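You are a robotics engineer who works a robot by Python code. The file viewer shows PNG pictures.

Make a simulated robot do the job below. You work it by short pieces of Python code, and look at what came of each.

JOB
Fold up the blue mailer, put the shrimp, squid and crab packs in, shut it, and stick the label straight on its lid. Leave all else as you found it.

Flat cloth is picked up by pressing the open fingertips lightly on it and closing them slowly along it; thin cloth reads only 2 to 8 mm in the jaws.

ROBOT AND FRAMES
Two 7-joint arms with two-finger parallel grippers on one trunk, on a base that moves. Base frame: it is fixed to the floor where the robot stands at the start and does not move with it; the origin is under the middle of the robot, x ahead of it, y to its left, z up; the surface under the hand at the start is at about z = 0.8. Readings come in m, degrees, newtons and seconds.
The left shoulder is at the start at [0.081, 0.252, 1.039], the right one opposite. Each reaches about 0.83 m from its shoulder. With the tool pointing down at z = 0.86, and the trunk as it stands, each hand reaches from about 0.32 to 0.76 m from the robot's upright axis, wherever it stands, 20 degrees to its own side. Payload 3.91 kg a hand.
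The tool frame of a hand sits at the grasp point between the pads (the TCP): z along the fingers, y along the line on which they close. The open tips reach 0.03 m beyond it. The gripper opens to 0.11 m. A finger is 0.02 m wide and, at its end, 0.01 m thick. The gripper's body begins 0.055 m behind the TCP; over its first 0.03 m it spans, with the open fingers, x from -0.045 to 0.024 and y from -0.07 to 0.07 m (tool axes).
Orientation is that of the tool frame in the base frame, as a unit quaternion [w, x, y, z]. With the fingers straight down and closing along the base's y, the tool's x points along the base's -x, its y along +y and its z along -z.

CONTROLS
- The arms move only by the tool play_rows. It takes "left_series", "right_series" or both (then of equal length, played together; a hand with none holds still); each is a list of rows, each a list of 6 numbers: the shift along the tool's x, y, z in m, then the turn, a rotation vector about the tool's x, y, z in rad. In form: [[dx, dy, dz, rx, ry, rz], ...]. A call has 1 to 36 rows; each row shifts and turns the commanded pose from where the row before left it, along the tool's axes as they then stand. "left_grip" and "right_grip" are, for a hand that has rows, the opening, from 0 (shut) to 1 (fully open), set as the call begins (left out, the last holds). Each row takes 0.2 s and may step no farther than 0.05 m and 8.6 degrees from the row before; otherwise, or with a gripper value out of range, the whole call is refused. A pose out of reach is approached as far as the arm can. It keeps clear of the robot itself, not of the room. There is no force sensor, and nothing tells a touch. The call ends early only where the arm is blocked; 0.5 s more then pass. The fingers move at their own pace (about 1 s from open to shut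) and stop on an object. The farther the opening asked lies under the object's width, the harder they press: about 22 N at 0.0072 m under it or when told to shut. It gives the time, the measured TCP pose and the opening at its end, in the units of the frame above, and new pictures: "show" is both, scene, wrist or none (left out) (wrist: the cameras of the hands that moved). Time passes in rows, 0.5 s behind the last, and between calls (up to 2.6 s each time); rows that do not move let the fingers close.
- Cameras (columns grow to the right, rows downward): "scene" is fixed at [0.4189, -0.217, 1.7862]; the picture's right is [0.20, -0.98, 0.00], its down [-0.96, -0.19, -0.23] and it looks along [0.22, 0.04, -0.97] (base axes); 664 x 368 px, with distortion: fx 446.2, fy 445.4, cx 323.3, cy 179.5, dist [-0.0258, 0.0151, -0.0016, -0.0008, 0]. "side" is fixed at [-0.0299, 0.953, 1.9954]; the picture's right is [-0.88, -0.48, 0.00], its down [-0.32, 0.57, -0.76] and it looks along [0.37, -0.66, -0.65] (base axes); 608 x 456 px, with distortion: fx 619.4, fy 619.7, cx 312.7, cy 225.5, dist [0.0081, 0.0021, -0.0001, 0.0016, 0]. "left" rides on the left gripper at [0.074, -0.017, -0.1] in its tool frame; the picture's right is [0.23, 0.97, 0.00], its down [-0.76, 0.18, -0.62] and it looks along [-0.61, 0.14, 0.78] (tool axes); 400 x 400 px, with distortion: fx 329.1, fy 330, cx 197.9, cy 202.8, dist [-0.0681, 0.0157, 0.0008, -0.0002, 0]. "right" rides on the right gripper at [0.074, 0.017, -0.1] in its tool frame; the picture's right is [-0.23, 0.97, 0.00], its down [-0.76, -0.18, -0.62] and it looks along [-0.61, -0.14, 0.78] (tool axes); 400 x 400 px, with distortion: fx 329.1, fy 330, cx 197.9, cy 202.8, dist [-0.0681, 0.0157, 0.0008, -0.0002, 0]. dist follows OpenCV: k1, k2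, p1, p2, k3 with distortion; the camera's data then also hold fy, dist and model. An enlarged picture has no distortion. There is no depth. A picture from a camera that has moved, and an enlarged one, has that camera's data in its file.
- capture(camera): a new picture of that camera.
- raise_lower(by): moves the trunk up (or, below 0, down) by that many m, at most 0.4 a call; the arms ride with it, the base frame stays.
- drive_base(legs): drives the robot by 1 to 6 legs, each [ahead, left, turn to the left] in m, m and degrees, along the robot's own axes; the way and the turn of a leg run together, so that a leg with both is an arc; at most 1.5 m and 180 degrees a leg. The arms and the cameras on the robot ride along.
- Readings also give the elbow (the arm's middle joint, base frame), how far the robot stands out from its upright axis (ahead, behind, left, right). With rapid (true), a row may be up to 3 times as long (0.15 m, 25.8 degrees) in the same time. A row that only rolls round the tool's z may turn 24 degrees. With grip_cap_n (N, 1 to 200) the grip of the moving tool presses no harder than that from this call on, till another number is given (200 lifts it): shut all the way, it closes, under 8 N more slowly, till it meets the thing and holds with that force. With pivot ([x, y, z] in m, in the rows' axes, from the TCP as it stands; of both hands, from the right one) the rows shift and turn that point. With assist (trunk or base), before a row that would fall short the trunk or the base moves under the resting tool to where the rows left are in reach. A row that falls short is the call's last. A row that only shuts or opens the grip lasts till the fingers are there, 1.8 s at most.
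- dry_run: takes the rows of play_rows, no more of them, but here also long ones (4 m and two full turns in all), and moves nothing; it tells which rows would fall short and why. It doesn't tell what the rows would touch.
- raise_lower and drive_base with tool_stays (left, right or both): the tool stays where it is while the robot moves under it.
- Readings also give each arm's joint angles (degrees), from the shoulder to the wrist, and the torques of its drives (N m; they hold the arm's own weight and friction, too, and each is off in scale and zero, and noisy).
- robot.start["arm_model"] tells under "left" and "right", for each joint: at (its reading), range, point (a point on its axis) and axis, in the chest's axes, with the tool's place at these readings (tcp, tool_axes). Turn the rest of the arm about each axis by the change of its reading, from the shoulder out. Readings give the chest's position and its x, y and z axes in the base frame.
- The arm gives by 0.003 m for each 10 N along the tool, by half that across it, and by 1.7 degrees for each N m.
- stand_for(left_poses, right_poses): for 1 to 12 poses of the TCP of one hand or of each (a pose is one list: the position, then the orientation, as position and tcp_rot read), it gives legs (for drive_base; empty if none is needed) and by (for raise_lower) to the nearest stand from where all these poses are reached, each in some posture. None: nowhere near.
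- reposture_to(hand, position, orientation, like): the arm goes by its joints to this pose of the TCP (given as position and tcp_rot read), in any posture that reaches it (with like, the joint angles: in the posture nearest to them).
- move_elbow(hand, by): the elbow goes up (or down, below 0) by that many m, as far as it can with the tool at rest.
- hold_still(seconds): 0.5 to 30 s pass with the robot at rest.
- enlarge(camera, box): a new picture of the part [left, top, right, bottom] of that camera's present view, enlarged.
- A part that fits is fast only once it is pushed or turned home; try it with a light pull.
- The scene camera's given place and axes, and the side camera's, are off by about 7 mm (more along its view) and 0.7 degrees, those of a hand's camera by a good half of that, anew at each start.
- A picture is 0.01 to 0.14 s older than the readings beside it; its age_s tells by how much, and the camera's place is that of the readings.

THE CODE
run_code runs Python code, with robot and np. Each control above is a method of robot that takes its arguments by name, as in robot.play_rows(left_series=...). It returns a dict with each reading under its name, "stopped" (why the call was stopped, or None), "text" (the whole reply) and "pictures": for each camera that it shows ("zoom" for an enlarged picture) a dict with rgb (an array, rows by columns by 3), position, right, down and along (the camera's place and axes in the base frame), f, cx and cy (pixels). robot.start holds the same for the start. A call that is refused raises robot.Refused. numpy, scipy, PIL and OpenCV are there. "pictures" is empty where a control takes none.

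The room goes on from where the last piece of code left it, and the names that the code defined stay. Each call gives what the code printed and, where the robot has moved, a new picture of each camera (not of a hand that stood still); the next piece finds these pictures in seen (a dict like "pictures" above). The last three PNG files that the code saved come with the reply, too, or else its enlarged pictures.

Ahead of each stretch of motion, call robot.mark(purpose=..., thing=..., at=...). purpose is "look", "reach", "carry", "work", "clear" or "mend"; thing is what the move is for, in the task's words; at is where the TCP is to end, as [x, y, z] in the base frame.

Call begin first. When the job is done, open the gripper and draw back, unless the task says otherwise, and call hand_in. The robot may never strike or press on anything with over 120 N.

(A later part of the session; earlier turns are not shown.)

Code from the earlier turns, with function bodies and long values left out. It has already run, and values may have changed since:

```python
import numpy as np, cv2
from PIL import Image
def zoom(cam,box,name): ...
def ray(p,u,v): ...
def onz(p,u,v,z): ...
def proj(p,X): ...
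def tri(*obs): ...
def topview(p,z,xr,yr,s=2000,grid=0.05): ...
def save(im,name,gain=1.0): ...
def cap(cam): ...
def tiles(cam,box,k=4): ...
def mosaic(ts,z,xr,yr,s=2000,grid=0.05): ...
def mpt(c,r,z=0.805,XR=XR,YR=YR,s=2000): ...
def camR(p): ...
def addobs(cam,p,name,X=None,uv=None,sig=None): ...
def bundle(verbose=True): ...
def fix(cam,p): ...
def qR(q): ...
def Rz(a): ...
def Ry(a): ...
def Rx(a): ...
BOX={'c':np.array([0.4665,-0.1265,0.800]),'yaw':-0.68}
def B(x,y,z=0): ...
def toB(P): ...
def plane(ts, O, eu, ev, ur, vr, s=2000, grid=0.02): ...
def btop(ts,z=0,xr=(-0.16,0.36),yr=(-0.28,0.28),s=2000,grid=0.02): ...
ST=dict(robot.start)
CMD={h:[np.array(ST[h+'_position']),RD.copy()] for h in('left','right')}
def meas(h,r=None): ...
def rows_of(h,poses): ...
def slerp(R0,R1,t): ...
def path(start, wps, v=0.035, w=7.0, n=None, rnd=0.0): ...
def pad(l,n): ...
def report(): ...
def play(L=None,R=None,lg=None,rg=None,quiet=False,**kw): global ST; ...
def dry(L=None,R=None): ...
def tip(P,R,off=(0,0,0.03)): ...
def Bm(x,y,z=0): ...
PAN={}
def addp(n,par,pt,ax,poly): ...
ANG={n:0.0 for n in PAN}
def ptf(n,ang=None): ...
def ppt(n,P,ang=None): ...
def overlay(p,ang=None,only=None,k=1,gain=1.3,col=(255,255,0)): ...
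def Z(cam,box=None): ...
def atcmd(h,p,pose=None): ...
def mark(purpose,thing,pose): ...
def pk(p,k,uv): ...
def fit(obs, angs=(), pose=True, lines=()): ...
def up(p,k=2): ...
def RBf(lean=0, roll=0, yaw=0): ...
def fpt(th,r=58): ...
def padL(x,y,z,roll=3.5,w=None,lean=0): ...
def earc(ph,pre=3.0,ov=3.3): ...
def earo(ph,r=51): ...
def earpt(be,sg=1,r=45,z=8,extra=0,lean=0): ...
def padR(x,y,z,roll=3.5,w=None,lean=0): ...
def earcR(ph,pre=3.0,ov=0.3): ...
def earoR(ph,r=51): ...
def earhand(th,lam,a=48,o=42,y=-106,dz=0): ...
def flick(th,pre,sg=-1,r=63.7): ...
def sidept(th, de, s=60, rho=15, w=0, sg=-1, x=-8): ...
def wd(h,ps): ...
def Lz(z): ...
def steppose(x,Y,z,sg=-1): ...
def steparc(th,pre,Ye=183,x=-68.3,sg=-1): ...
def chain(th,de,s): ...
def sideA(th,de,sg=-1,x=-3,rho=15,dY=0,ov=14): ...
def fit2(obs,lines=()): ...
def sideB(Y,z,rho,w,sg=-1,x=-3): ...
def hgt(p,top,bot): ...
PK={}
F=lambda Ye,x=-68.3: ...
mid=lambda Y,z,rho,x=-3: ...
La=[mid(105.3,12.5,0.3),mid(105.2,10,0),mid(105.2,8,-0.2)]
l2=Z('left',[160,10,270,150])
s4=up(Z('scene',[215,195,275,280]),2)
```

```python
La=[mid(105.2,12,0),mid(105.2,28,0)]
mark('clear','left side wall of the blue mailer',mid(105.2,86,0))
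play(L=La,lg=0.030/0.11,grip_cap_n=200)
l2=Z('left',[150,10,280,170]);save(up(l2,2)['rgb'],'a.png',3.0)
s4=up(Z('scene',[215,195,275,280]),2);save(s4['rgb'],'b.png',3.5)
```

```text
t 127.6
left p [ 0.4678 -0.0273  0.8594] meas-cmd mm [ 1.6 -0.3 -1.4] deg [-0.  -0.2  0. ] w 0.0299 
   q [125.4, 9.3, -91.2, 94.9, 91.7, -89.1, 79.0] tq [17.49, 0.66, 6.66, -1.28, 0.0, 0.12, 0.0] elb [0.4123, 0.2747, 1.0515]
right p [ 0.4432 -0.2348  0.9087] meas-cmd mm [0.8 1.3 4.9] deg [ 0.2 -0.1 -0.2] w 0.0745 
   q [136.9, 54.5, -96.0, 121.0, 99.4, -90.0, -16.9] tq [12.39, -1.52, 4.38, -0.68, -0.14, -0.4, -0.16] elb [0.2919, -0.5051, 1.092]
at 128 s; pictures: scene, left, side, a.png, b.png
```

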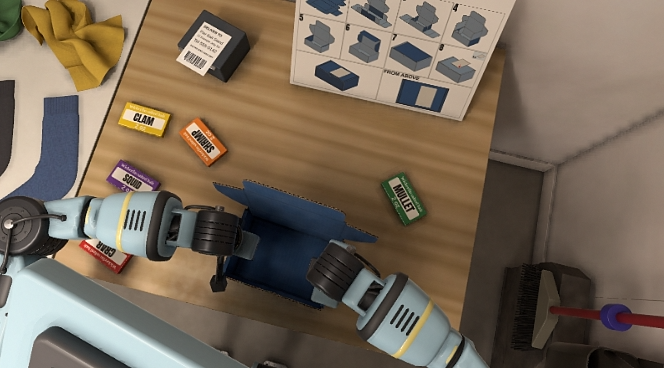

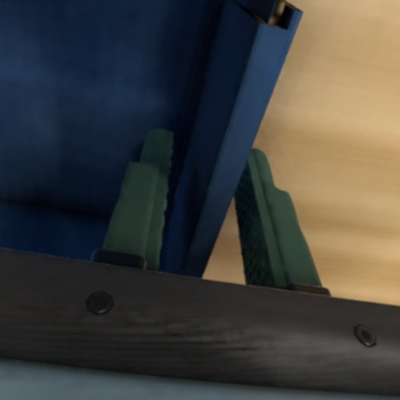

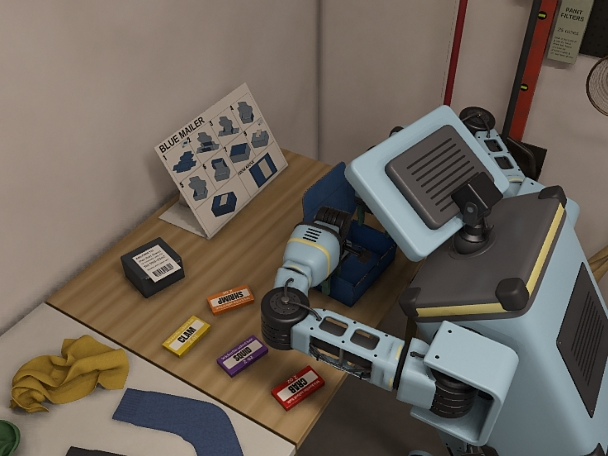

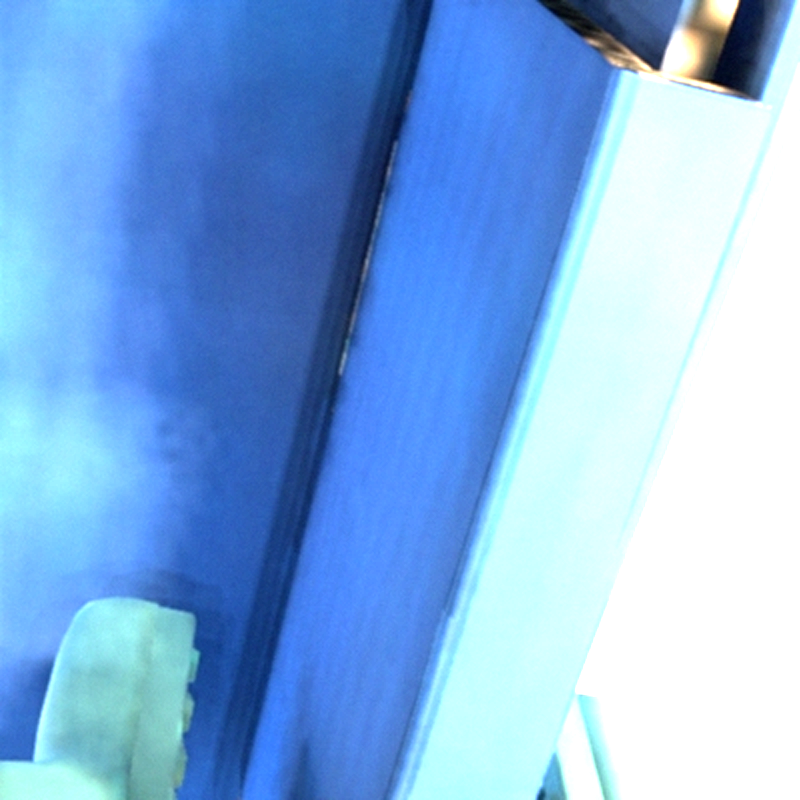

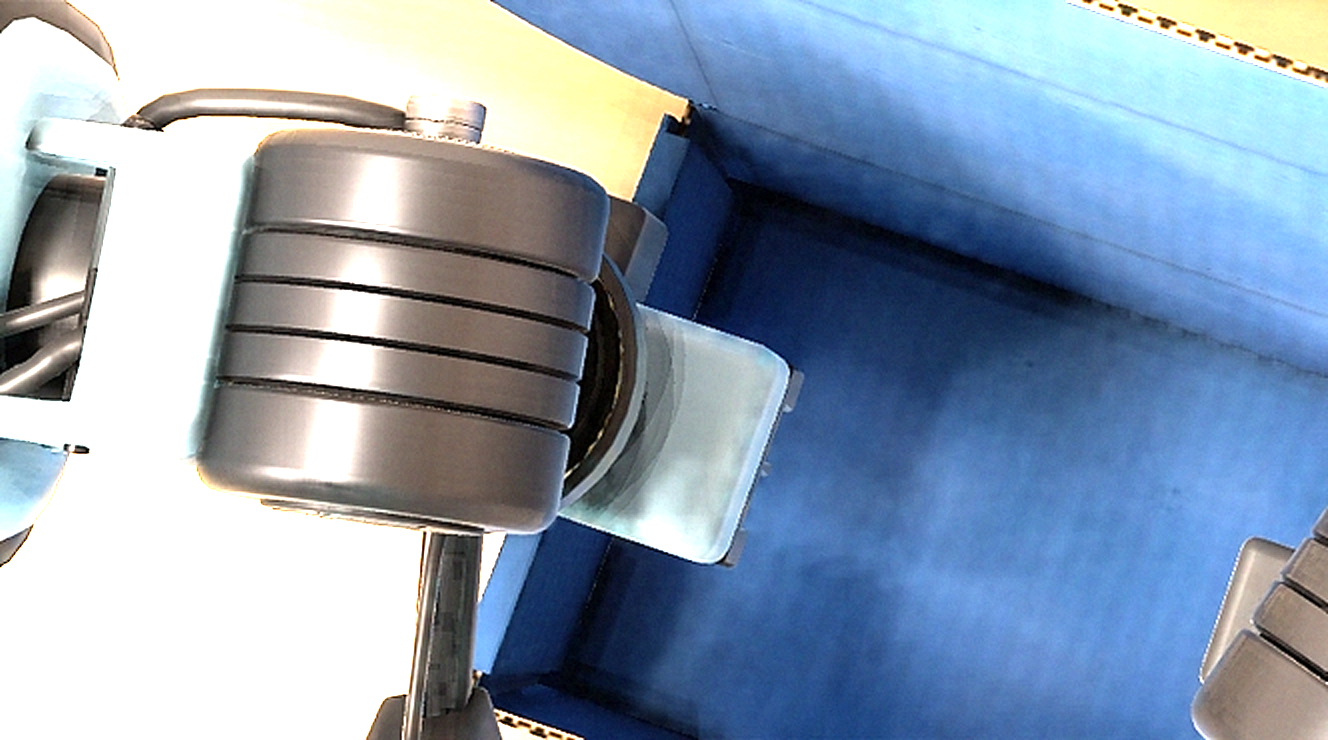

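```python
top=tip(Bm(-2,105.3,71),RBf(0,0,-90))
wps=[tip(Bm(-12,105.2,60),RBf(0,0,-18)),tip(Bm(-13,105.2,86),RBf(0,0,-45)),tip(Bm(-8,105.3,90),RBf(0,0,-72)),tip(Bm(-2,105.3,83),RBf(0,0,-90))]
La=path(CMD['left'],wps,v=0.025,w=8.2,rnd=0.008)
La+= [tip(Bm(-2,105.3,76),RBf(0,0,-90)),top]
print(len(La))
mark('work','top of the left side wall',top)
play(L=La,lg=0.074/0.11)
s4=up(Z('scene',[215,195,275,280]),2);save(s4['rgb'],'b.png',3.5)
l=Z('left');save(up(l,2)['rgb'],'a.png',1.5)
```

```text
14
t 130.6
left p [ 0.4689 -0.027   0.9094] meas-cmd mm [ 1.7 -0.   5.6] deg [-0.1 -0.1 -0.1] w 0.0742 
   q [128.4, 9.0, -85.4, 93.7, 95.0, -95.1, -11.5] tq [12.56, 1.11, 2.79, -0.68, -0.21, 0.24, 0.08] elb [0.4116, 0.2727, 1.0676]
right p [ 0.4432 -0.2346  0.9087] meas-cmd mm [0.8 1.5 4.9] deg [ 0.3 -0.2 -0.1] w 0.0746 
   q [137.6, 54.5, -95.6, 121.0, 100.0, -90.5, -17.0] tq [11.66, -1.61, 4.09, -0.71, -0.03, -0.47, -0.15] elb [0.2955, -0.5059, 1.089]
at 131 s; pictures: scene, left, side, b.png, a.png
```

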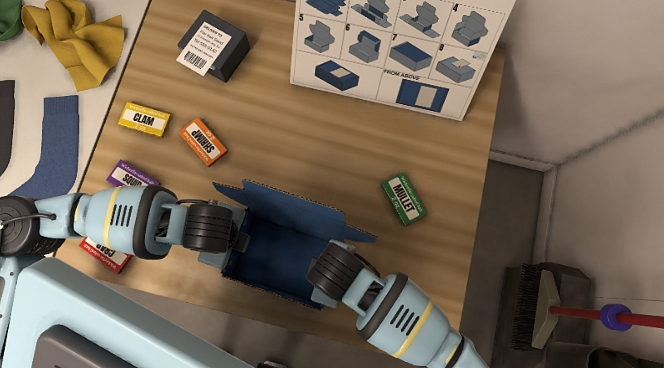

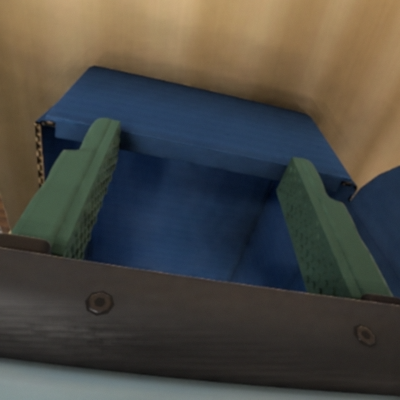

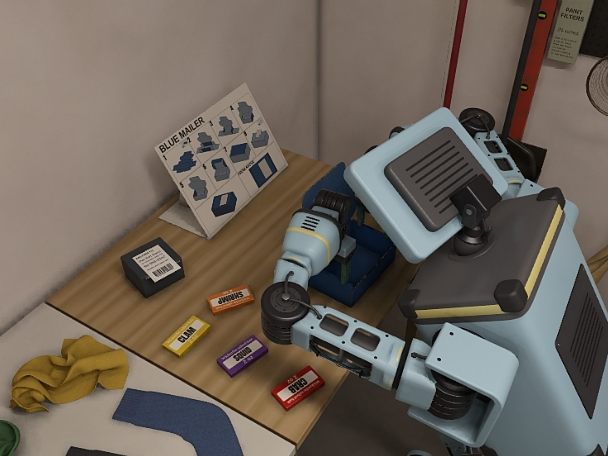

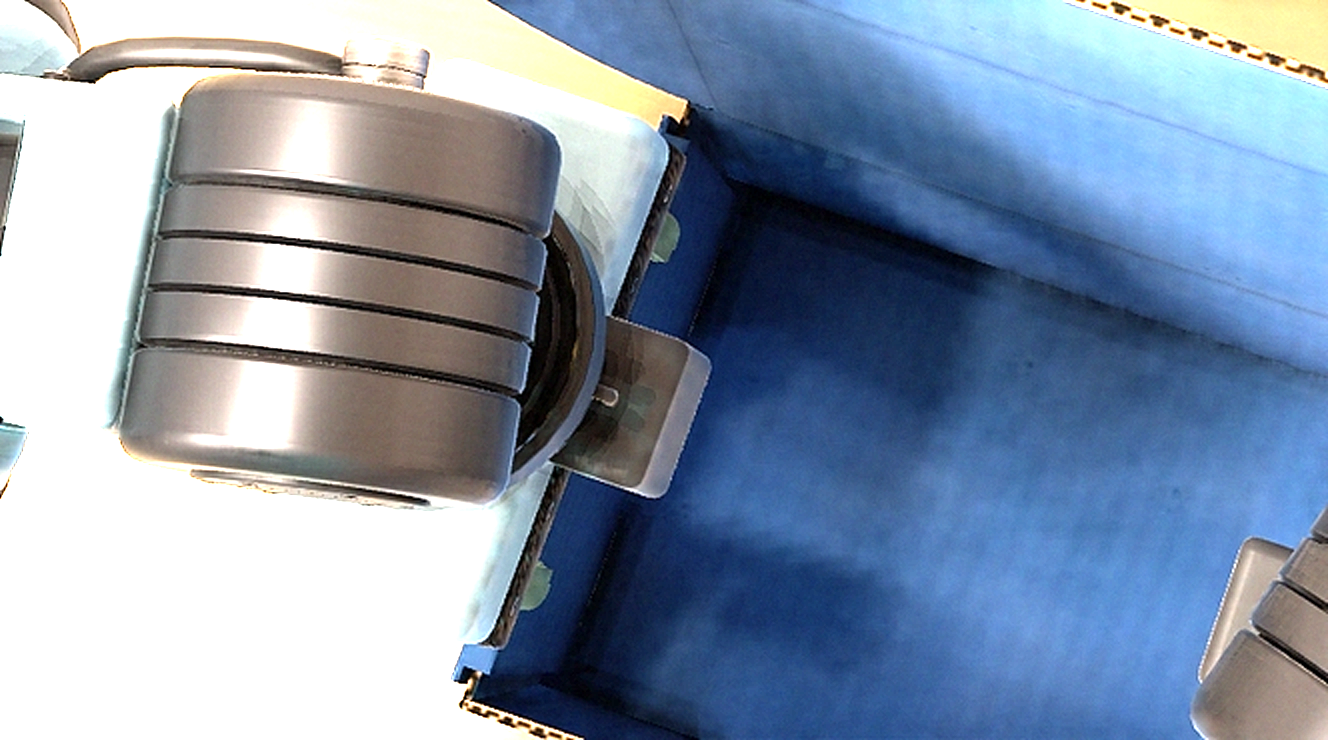

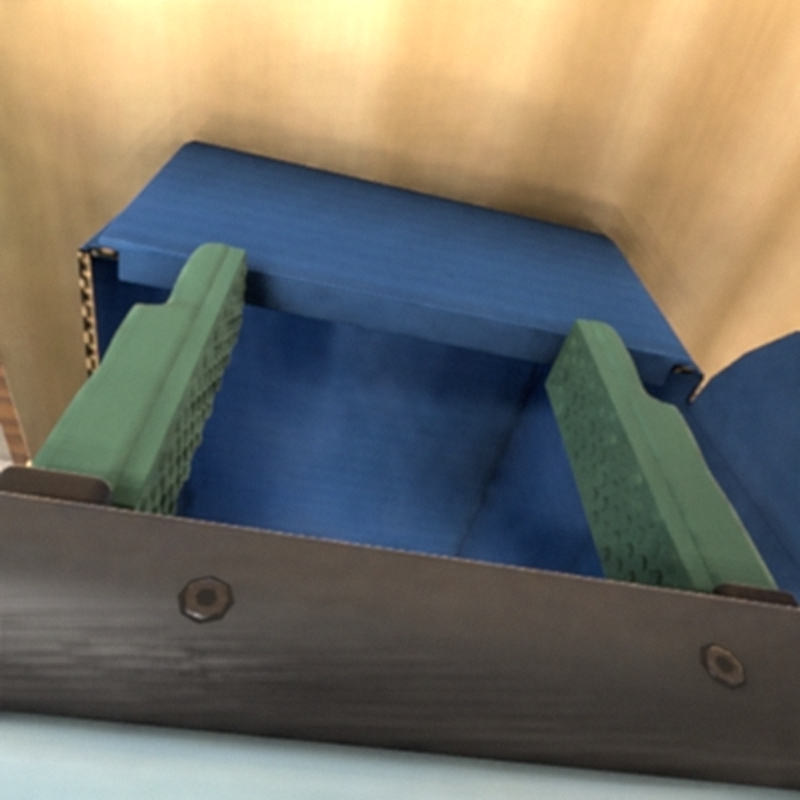

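```python
from matplotlib.path import Path as _P
```

```text
Traceback (most recent call last):
  File "code105", line 1, in <module>
    from matplotlib.path import Path as _P
ModuleNotFoundError: No module named 'matplotlib'
at 131 s; pictures: none, as the robot has not moved
```

```python
def boxpts(x0,x1,y0,y1,z0,z1,d=0.005):
    g=[np.linspace(a,b,max(2,int(round(abs(b-a)/d))+1)) for a,b in ((x0,x1),(y0,y1),(z0,z1))]
    X=np.stack(np.meshgrid(*g,indexing='ij'),-1);m=np.zeros(X.shape[:3],bool)
    m[0]=m[-1]=True;m[:,0]=m[:,-1]=True;m[:,:,0]=m[:,:,-1]=True
    return X[m]
def handpts(h,w):
    D={}
    for s,n in ((1,'f+'),(-1,'f-')):
        D[n]=np.vstack([boxpts(-.01,.01,s*w/2,s*(w/2+.010),0.008,0.03,0.003),boxpts(-.0115,.0115,s*w/2,s*(w/2+.016),-0.055,0.008,0.004)])
    D['body']=np.vstack([boxpts(-.026,.024,-.07,.07,-.085,-.055),boxpts(-.045,-.02,-.025,.025,-.10,-.055)])
    a=np.linspace(0,2*np.pi,30);D['wrist']=np.vstack([np.c_[r*np.cos(a),r*np.sin(a),np.full(30,z)] for z,r in ((-.09,.04),(-.11,.04),(-.13,.04),(-.15,.05),(-.17,.06),(-.19,.06),(-.22,.055))])
    cy=-0.017 if h=='left' else 0.017
    D['cam']=boxpts(0.058,0.105,cy-0.02,cy+0.02,-0.135,-0.088,0.008)
    return D
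def pdist(X,n,ang=None):
    V=PAN[n][3][:,:2];O,U,W=ppt(n,np.array([[0,0,-1.35],[1000,0,-1.35],[0,1000,-1.35]]),ang)
    eu,ev=U-O,W-O;en=np.cross(eu,ev);q=np.c_[(X-O)@eu,(X-O)@ev]*1000;z=np.abs((X-O)@en)*1000
    A,Bb=V,np.roll(V,-1,0);E=Bb-A
    t=np.clip(((q[:,None]-A)*E).sum(-1)/(E*E).sum(-1),0,1);de=np.linalg.norm(q[:,None]-A-t[...,None]*E,axis=-1).min(1)
    cr=((A[:,1]>q[:,1:2])!=(Bb[:,1]>q[:,1:2]))&(q[:,0:1]<A[:,0]+(q[:,1:2]-A[:,1])*E[:,0]/np.where(E[:,1]==0,1e-9,E[:,1]))
    ins=cr.sum(1)%2==1
    return np.hypot(np.where(ins,0,de),z)-1.35
def clear(h,poses,w,panels=None,ang=None,extra=None,thr=12):
    D=handpts(h,w)
    if extra is not None: D['load']=extra
    for i,(P,R) in enumerate(poses):
        out=[]
        for k,X in D.items():
            Xw=P+X@R.T
            for n in (panels or [n for n in PAN if not n.startswith('slot')]):
                d=pdist(Xw,n,ang[i] if isinstance(ang,list) else ang).min()
                if d<thr: out.append('%s/%s %.0f'%(k,n,d))
        print(i,np.round(toB(P+R[:,2]*0.03)*1000).tolist(),out)
s3=up(Z('scene',[195,170,395,325]),2);ANG['lid']=0;Image.fromarray(overlay(s3,gain=1.7,only=['front','back','lid','flL','flR','tuck','base'])).save('a.png')
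```

```text
at 131 s; pictures: a.png
```

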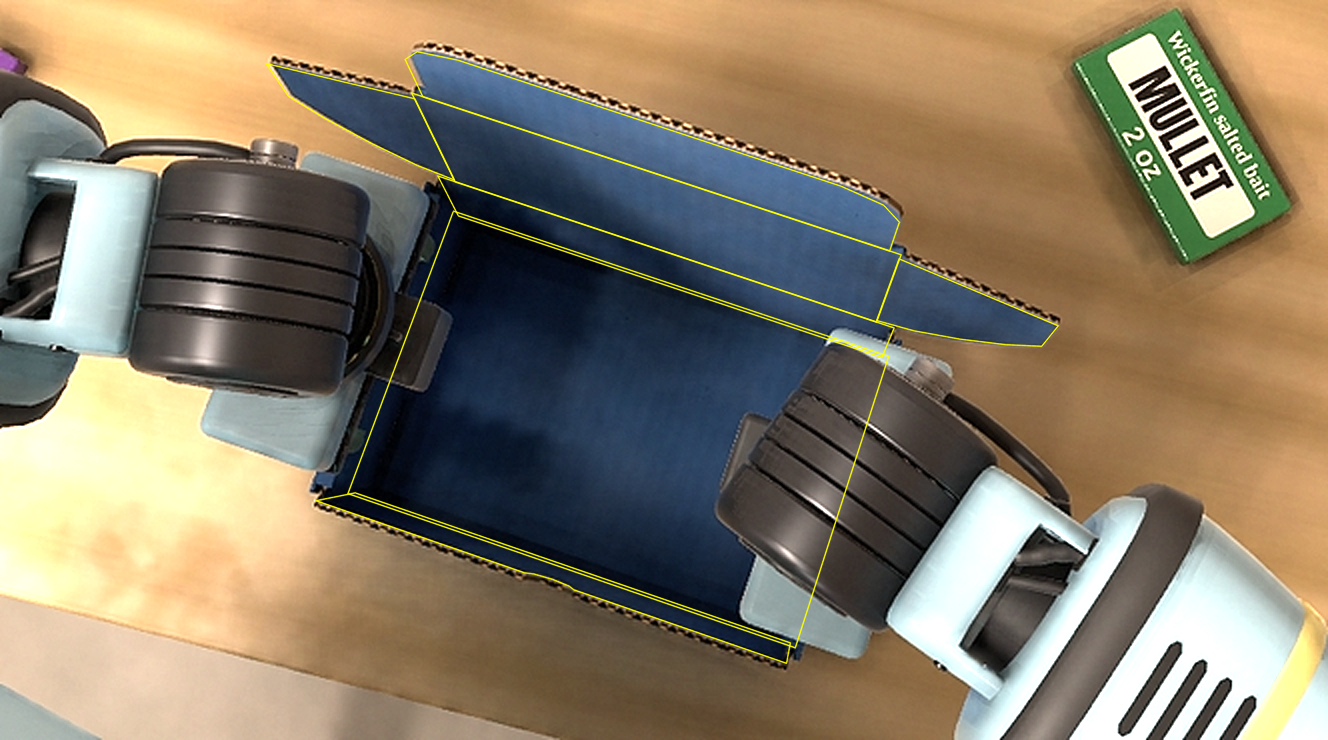

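```python
def packpose(n,z):
    P=PK[n];f=(P[3]-P[0]+P[2]-P[1])/2;f=f if f[0]>0 else -f
    a=np.degrees(np.arctan2(f[1],f[0]))-BOX['yaw']
    c=P.mean(0);return tip([c[0],c[1],z],RBf(0,0,-90+a))
def flapR(sg,rho=35,psi=22): return Rz(-sg*psi)@RBf(0,sg*rho,-sg*90)
def lidpt(s,n,Y,ang=None): return ppt('lid',np.array([144.3+s,Y,n-1.35]),ang)
def flappose(s,n,Y,sg,ang=None,rho=35,psi=22): return tip(lidpt(s,n,sg*Y,ang),flapR(sg,rho,psi),(-0.010,sg*0.009,0.03))
G=packpose('shrimp',0.8015)
Rl=RBf(0,0,-90)
wl=[tip(Bm(-4,108,96),Rl),tip(Bm(-4,205,98),RBf(0,0,-97)),tip(Bm(70,262,85),RBf(0,0,-108)),packpose('shrimp',0.845)]
L=path(CMD['left'],wl,v=0.04,w=7,rnd=0.025)
WR=flappose(92,-8,188,-1)
wr=[tip(Bm(-4,-108,98),RBf(0,0,90)),tip(Bm(0,-180,140),flapR(-1,20,6)),WR]
R_=path(CMD['right'],wr,v=0.03,w=6,rnd=0.02,n=len(L))
clear('left',L,0.074);clear('right',R_,0.074)
print(wd('left',L+[G]),wd('right',R_));dry(L=L+[G],R=R_)
```

```text
0 [-3.0, 110.0, 88.0] ['f+/outL 12', 'f+/rollL 11', 'f+/inL 11', 'f-/outL 12', 'f-/rollL 11', 'f-/inL 11']
1 [-4.0, 141.0, 97.0] []
2 [-4.0, 179.0, 97.0] []
3 [7.0, 212.0, 96.0] []
4 [36.0, 236.0, 91.0] []
5 [67.0, 257.0, 85.0] []
6 [102.0, 264.0, 74.0] []
7 [138.0, 267.0, 61.0] []
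8 [175.0, 269.0, 49.0] []
9 [193.0, 271.0, 42.0] []
0 [-3.0, -107.0, 84.0] ['f+/feR 12', 'f+/outR 8', 'f+/rollR 8', 'f+/inR 8', 'f-/beR 11', 'f-/outR 8', 'f-/rollR 8', 'f-/inR 8']
1 [-3.0, -118.0, 103.0] []
2 [-2.0, -135.0, 114.0] []
3 [-1.0, -154.0, 124.0] []
4 [1.0, -172.0, 135.0] []
5 [13.0, -182.0, 143.0] []
6 [34.0, -187.0, 147.0] ['f-/flR 5']
7 [55.0, -192.0, 152.0] ['f-/flR 9']
8 [76.0, -197.0, 157.0] []
9 [86.0, -199.0, 159.0] []
[0.478 0.465 0.45  0.45  0.471 0.496 0.528 0.562 0.597 0.615 0.615] [0.367 0.369 0.372 0.379 0.39  0.414 0.446 0.478 0.511 0.527]
every row is in reach
at 131 s; pictures: scene, side
```

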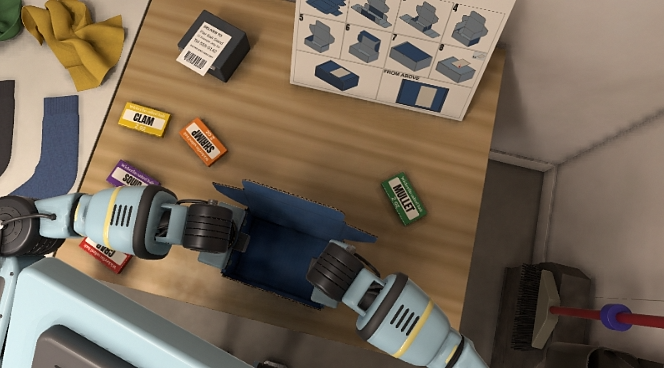

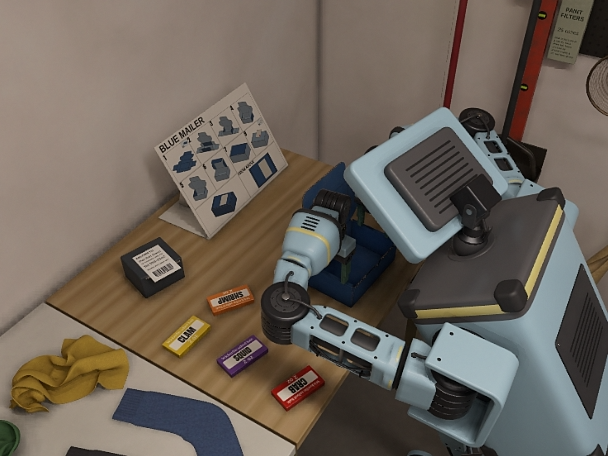

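```python
l0=tip(Bm(-2,105.3,82),Rl);r0=tip(Bm(-2,-105,82),RBf(0,0,90))
wl=[tip(Bm(-4,110,98),Rl),tip(Bm(-4,205,98),RBf(0,0,-97)),tip(Bm(70,262,85),RBf(0,0,-108)),packpose('shrimp',0.845),packpose('shrimp',0.812)]
L=[l0]+path(l0,wl,v=0.04,w=7,rnd=0.025)+[G]
wr=[tip(Bm(-4,-110,98),RBf(0,0,90)),tip(Bm(0,-195,140),flapR(-1,20,6)),WR]
R_=[r0]+path(r0,wr,v=0.03,w=6,rnd=0.02,n=len(L)-1)
mark('reach','shrimp pack',G)
play(L=L,R=R_)
l=Z('left');im=up(l,2);a=im['rgb'].copy()
cv2.polylines(a,[np.round(proj(im,PK['shrimp'])).astype(np.int32)],True,(255,255,0),1);save(a,'a.png')
s3=up(Z('scene',[195,170,395,325]),2);Image.fromarray(overlay(s3,gain=1.7,only=['front','back','lid','flL','flR','tuck','base'])).save('b.png')
d3=Z('side',[300,205,410,310]);save(up(d3,2)['rgb'],'c.png',3.0)
```

```text
t 134.2
left p [0.6797 0.1159 0.8304] meas-cmd mm [-0.1  0.9 -1.1] deg [0.1 0.1 0.2] w 0.0745 
   q [120.0, 8.4, -86.6, 44.0, 85.5, -89.6, -90.3] tq [22.78, 0.07, 3.9, 0.11, -0.15, 0.08, 0.04] elb [0.4125, 0.2697, 1.0275]
right p [ 0.5239 -0.3567  0.9845] meas-cmd mm [-0.9 -0.8 -1.8] deg [-0.   0.1  0.1] w 0.0746 
   q [130.8, 61.9, -83.8, 80.8, 126.9, -98.7, -79.4] tq [18.74, -1.29, 8.42, 0.01, 0.64, 0.1, -0.07] elb [0.2602, -0.5324, 1.0706]
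at 134 s; pictures: scene, right, left, side, a.png, b.png, c.png
```

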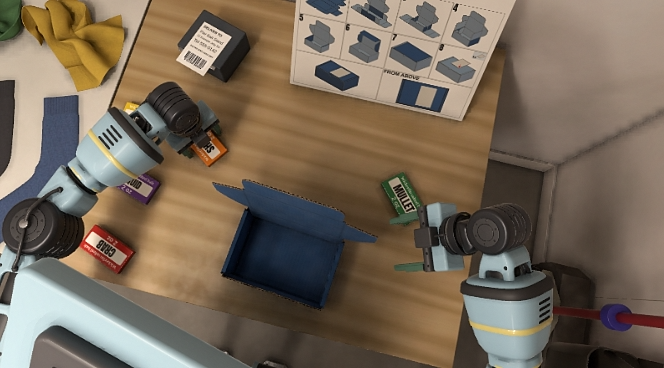

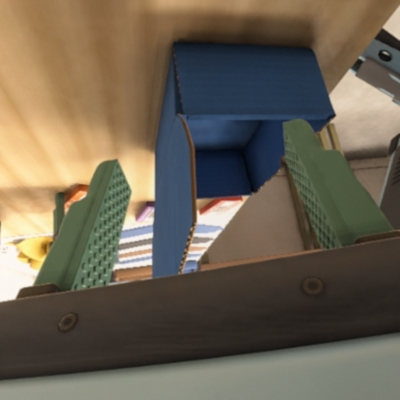

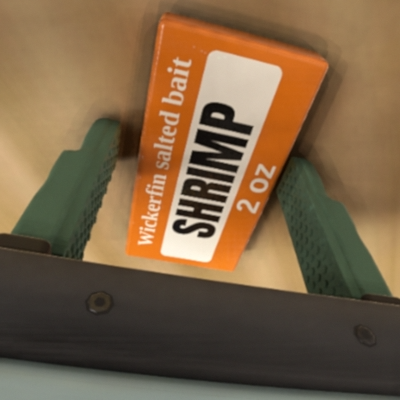

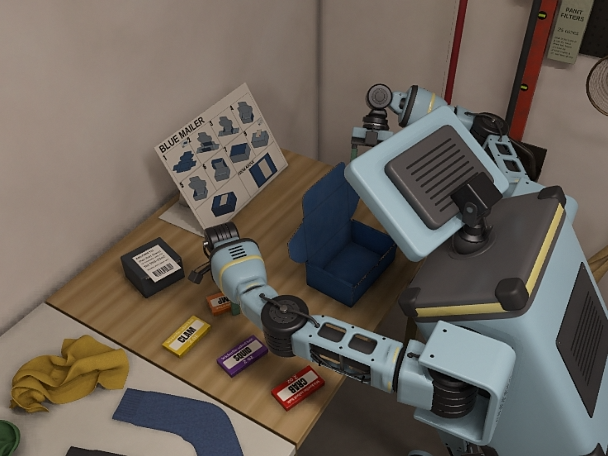

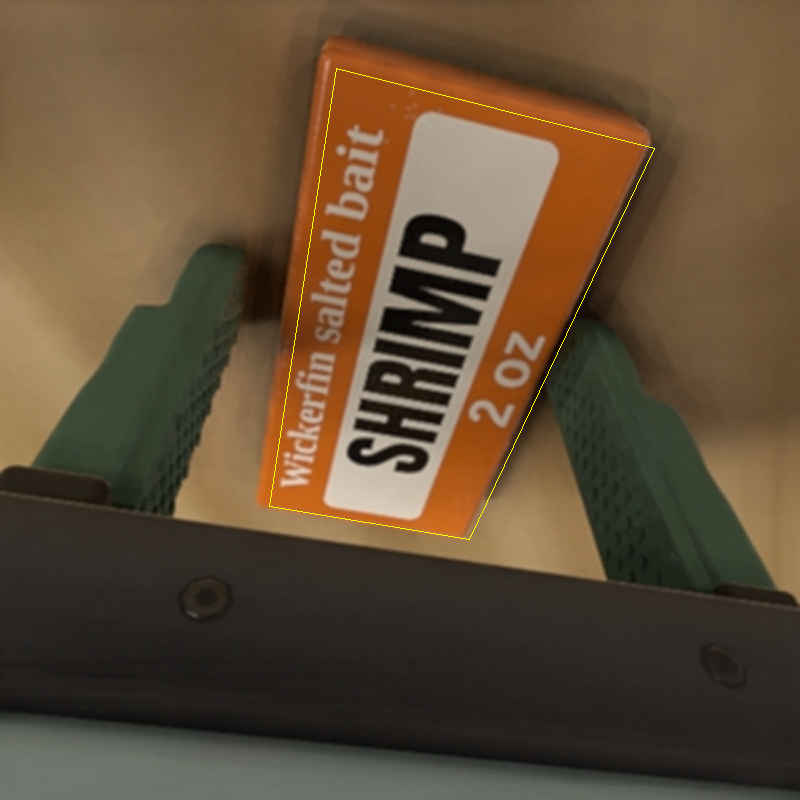

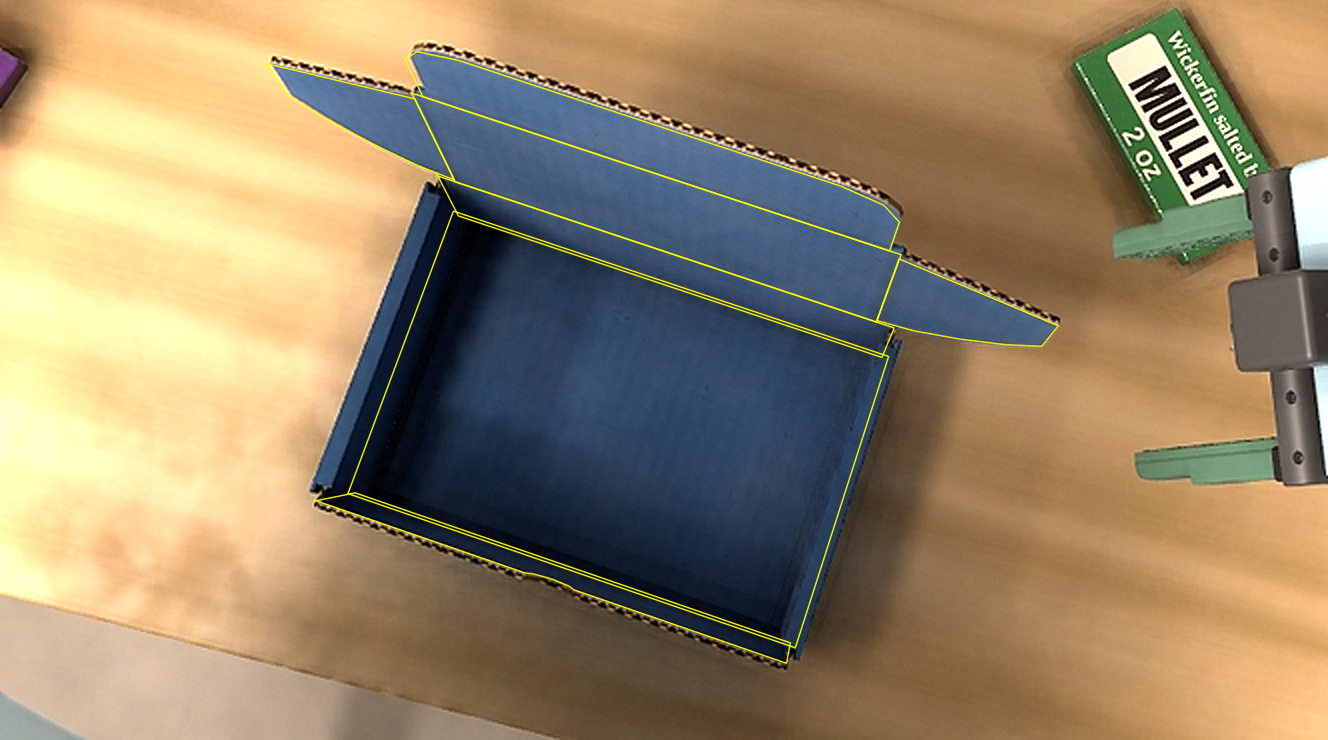

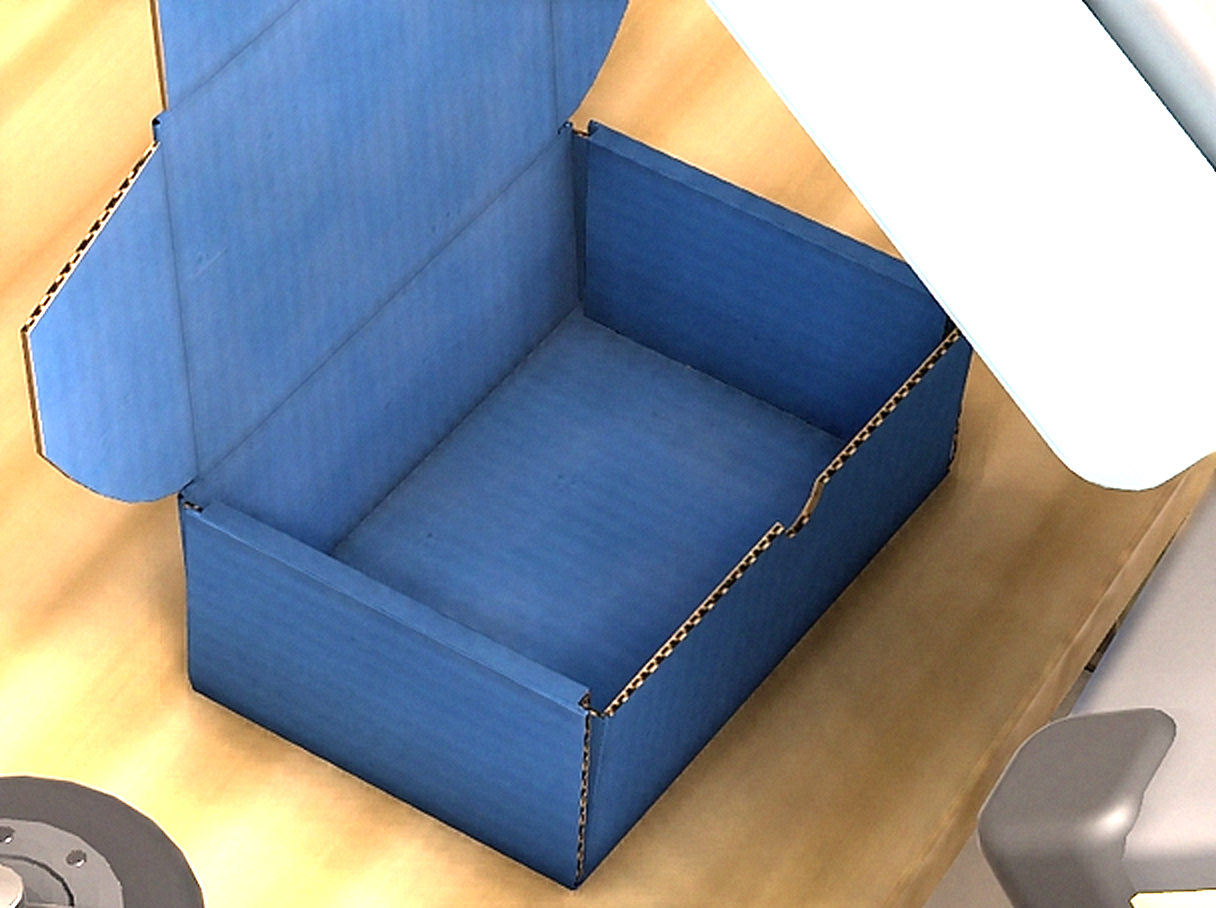

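```python
packload=boxpts(-.054,.054,-.028,.028,0.018,0.0315,0.006)
def inbox(z): return tip(Bm(-3,0,z),Rl)
wl=[packpose('shrimp',0.84),tip(Bm(85,258,80),RBf(0,0,-108)),tip(Bm(-4,205,102),RBf(0,0,-94)),tip(Bm(-4,0,104),Rl),inbox(12)]
L=path(CMD['left'],wl,v=0.042,w=7,rnd=0.028)+[inbox(2.2)]
clear('left',L,0.056,extra=packload,thr=10)
mark('reach','shrimp pack',G)
play(L=[G],lg=0.0,grip_cap_n=12)
```

```text
0 [193.0, 271.0, 19.0] []
1 [173.0, 268.0, 45.0] []
2 [136.0, 264.0, 60.0] []
3 [100.0, 259.0, 74.0] []
4 [65.0, 246.0, 85.0] []
5 [31.0, 226.0, 93.0] []
6 [3.0, 203.0, 100.0] []
7 [-4.0, 167.0, 102.0] []
8 [-4.0, 127.0, 103.0] []
9 [-4.0, 87.0, 103.0] []
10 [-4.0, 48.0, 104.0] []
11 [-4.0, 12.0, 100.0] []
12 [-4.0, -0.0, 72.0] []
13 [-3.0, 0.0, 32.0] []
14 [-3.0, 0.0, 12.0] ['body/lid 9']
15 [-3.0, 0.0, 2.0] ['f+/base 2', 'f-/base 2', 'body/lid 8', 'load/base 1']
t 136.1
left p [0.6796 0.1161 0.8305] meas-cmd mm [-0.2  1.1 -1. ] deg [-0.1  0.1  0.2] w 0.0576 
   q [120.0, 8.5, -86.5, 44.2, 85.5, -89.7, -90.3] tq [22.42, 1.15, 3.92, 1.04, -0.26, 0.21, 0.0] elb [0.4125, 0.2697, 1.0275]
right p [ 0.5239 -0.3567  0.9844] meas-cmd mm [-0.9 -0.8 -1.9] deg [-0.   0.1  0.1] w 0.0746 
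   q [130.8, 61.9, -83.8, 80.8, 126.9, -98.7, -79.4] tq [18.23, -1.94, 8.44, 0.12, 0.6, 0.09, -0.06] elb [0.2602, -0.5324, 1.0706]
at 136 s; pictures: scene, left, side
```

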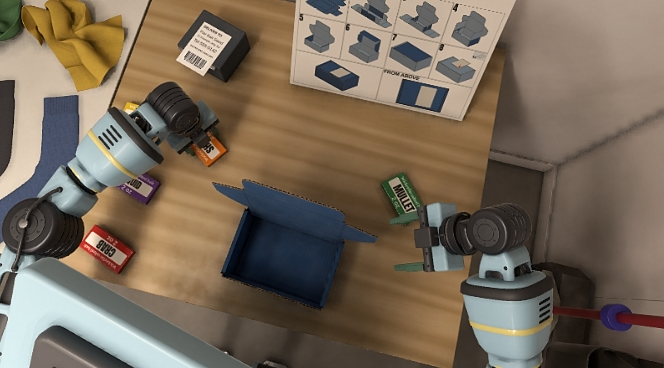

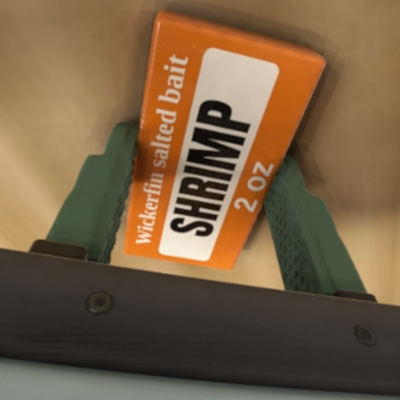

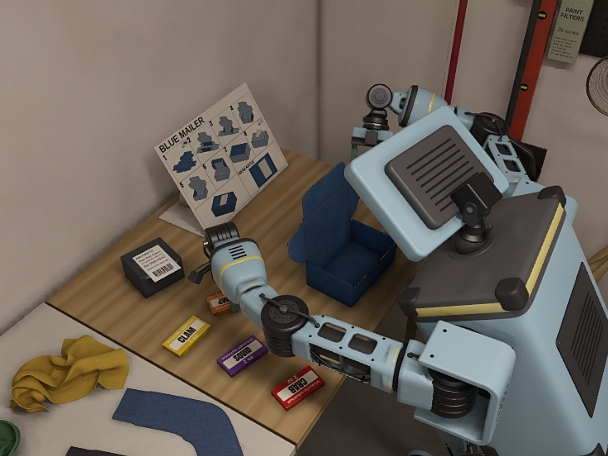

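```python
mark('carry','shrimp pack',L[-1])
play(L=L)
l=Z('left');Image.fromarray(overlay(l,k=2)).save('a.png')
```

```text
t 139.8
left p [ 0.454  -0.1315  0.8363] meas-cmd mm [-0.1 -0.   1.3] deg [-0.2  0.2 -0. ] w 0.0576 
   q [123.0, -8.5, -91.5, 78.0, 89.9, -88.5, -10.1] tq [16.93, 1.74, 6.44, -0.4, -0.33, 0.23, 0.08] elb [0.4043, 0.1707, 1.036]
right p [ 0.5239 -0.3567  0.9847] meas-cmd mm [-0.9 -0.8 -1.6] deg [-0.   0.1  0.1] w 0.0746 
   q [132.3, 61.9, -84.8, 80.8, 127.4, -98.8, -79.3] tq [17.61, -2.56, 8.14, -0.25, 0.61, 0.21, -0.15] elb [0.2602, -0.5326, 1.0695]
at 140 s; pictures: scene, left, side, a.png
```

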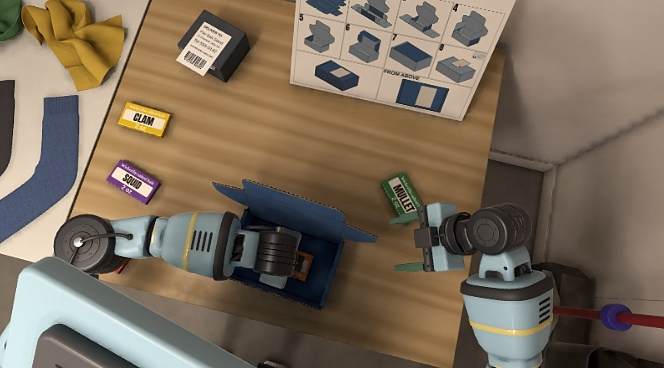

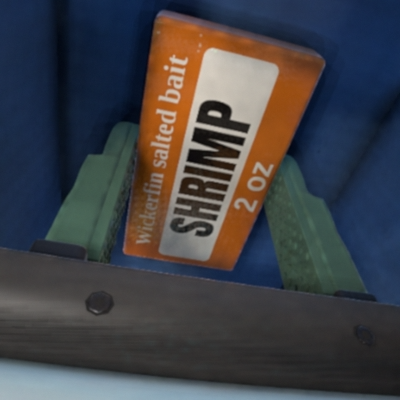

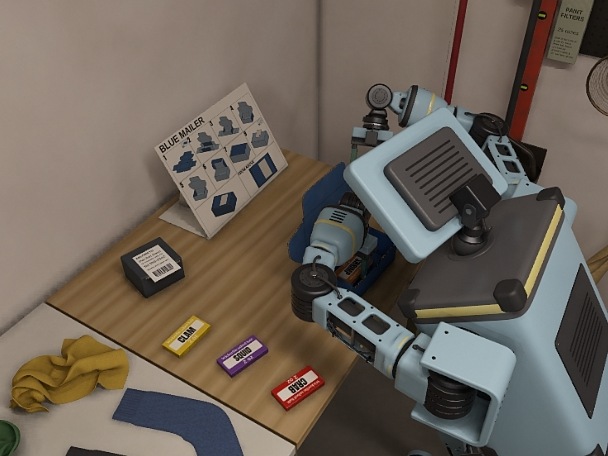

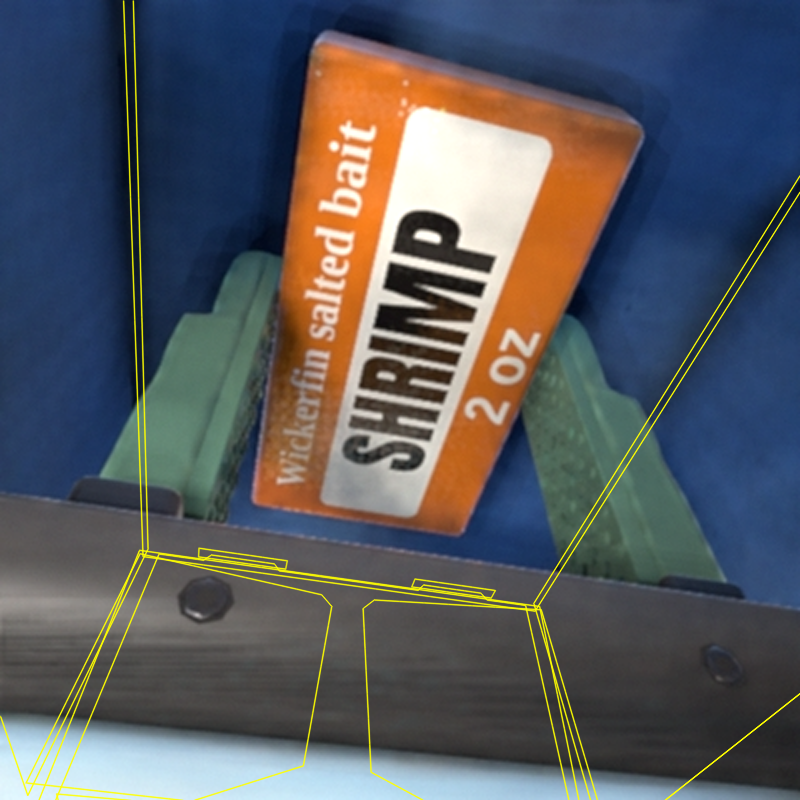

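```python
G=packpose('squid',0.8018)
wl=[tip(Bm(-4,2,102),Rl),tip(Bm(-4,200,100),RBf(0,0,-94)),packpose('squid',0.85),packpose('squid',0.812)]
L=[inbox(1.5)]+path(inbox(1.5),wl,v=0.044,w=7,rnd=0.025)+[G]
clear('left',L[:9],0.074,thr=8)
mark('reach','squid pack',G)
play(L=L,lg=0.074/0.11)
l=Z('left');im=up(l,2);a=im['rgb'].copy()
cv2.polylines(a,[np.round(proj(im,PK['squid'])).astype(np.int32)],True,(255,255,0),1);save(a,'a.png')
s3=up(Z('scene',[195,170,395,325]),2);Image.fromarray(overlay(s3,gain=1.7,only=['front','back','lid','flL','flR','tuck','base'])).save('b.png')
```

```text
0 [-3.0, 0.0, 1.0] ['f+/base 1', 'f-/base 1']
1 [-3.0, 0.0, 22.0] []
2 [-4.0, 1.0, 64.0] []
3 [-4.0, 10.0, 97.0] []
4 [-4.0, 46.0, 102.0] []
5 [-4.0, 88.0, 101.0] []
6 [-4.0, 129.0, 101.0] []
7 [-4.0, 171.0, 100.0] []
8 [-0.0, 211.0, 96.0] []
t 143.7
left p [0.5547 0.2458 0.8301] meas-cmd mm [ 0.3  0.3 -1.7] deg [-0.1  0.2  0.3] w 0.0736 
   q [117.6, 44.6, -85.5, 95.3, 86.1, -90.8, -57.1] tq [16.9, 1.97, 6.69, 0.83, -0.23, 0.26, 0.0] elb [0.3352, 0.4657, 1.0168]
right p [ 0.5239 -0.3567  0.9844] meas-cmd mm [-0.9 -0.8 -1.9] deg [-0.   0.1  0.1] w 0.0746 
   q [131.7, 62.0, -85.1, 80.8, 127.3, -98.4, -79.6] tq [17.89, -2.78, 8.35, -0.19, 0.61, 0.11, -0.12] elb [0.262, -0.5343, 1.0716]
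at 144 s; pictures: scene, left, side, a.png, b.png
```

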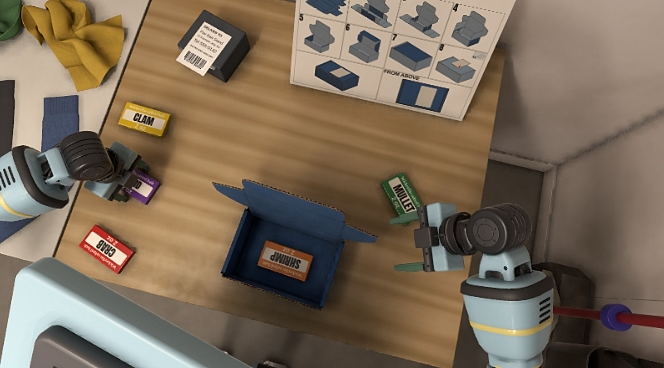

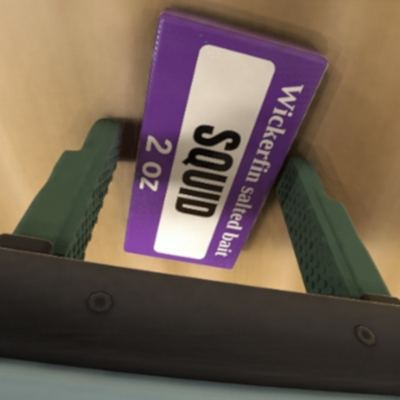

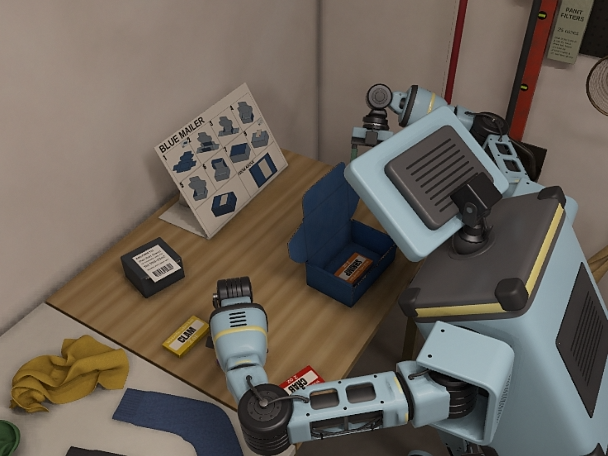

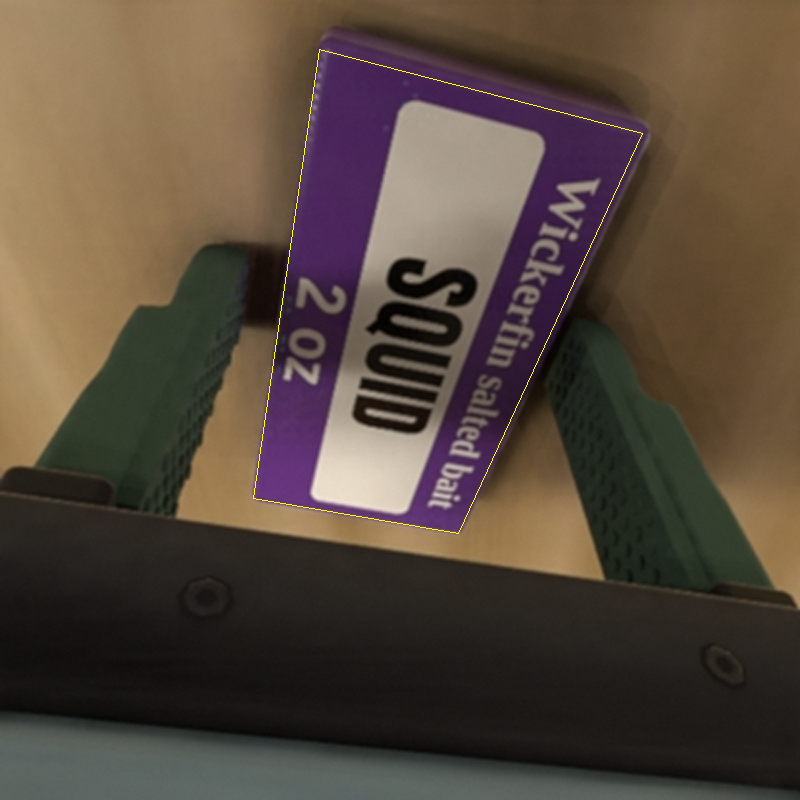

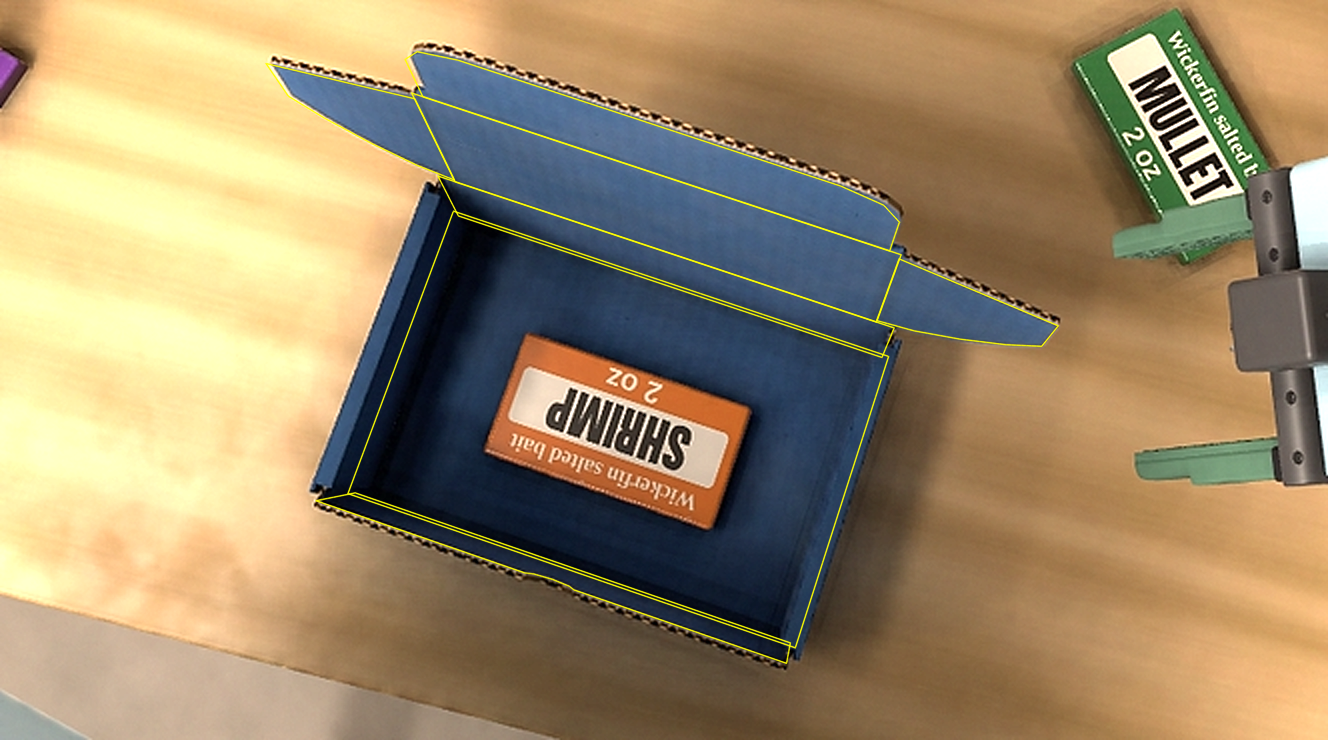

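```python
play(L=[G],lg=0.0,grip_cap_n=12,quiet=True);print(ST['left_grip_width'])
assert 0.054<ST['left_grip_width']<0.060
wl=[packpose('squid',0.85),tip(Bm(-4,215,104),RBf(0,0,-94)),tip(Bm(-4,0,104),Rl),inbox(25)]
L=path(CMD['left'],wl,v=0.042,w=7,rnd=0.028)+[inbox(14.8)]
clear('left',L,0.056,extra=packload,thr=10)
mark('carry','squid pack',L[-1])
play(L=L)
l=Z('left');Image.fromarray(overlay(l,k=2)).save('a.png')
```

```text
0.0579
0 [53.0, 386.0, 19.0] []
1 [49.0, 372.0, 49.0] []
2 [37.0, 337.0, 63.0] []
3 [25.0, 300.0, 76.0] []
4 [12.0, 263.0, 88.0] []
5 [1.0, 226.0, 99.0] []
6 [-4.0, 187.0, 104.0] []
7 [-4.0, 146.0, 104.0] []
8 [-4.0, 105.0, 104.0] []
9 [-4.0, 64.0, 104.0] []
10 [-4.0, 24.0, 104.0] []
11 [-4.0, 1.0, 85.0] []
12 [-3.0, -0.0, 45.0] []
13 [-3.0, 0.0, 25.0] []
14 [-3.0, 0.0, 15.0] ['body/lid 10']
t 147.9
left p [ 0.4567 -0.1315  0.8488] meas-cmd mm [ 2.6 -0.   1.2] deg [0.1 0.1 0.2] w 0.0574 
   q [122.9, -8.5, -90.3, 77.5, 89.7, -89.8, -10.3] tq [15.4, 0.78, 4.62, -0.47, -0.26, -0.07, 0.02] elb [0.4056, 0.1726, 1.0417]
right p [ 0.5239 -0.3567  0.9845] meas-cmd mm [-0.9 -0.8 -1.8] deg [-0.   0.1  0.1] w 0.0746 
   q [132.2, 62.0, -85.9, 80.8, 127.6, -98.1, -79.8] tq [18.09, -1.98, 8.3, -0.44, 0.52, 0.12, -0.09] elb [0.2574, -0.5331, 1.0736]
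at 148 s; pictures: scene, left, side, a.png
```

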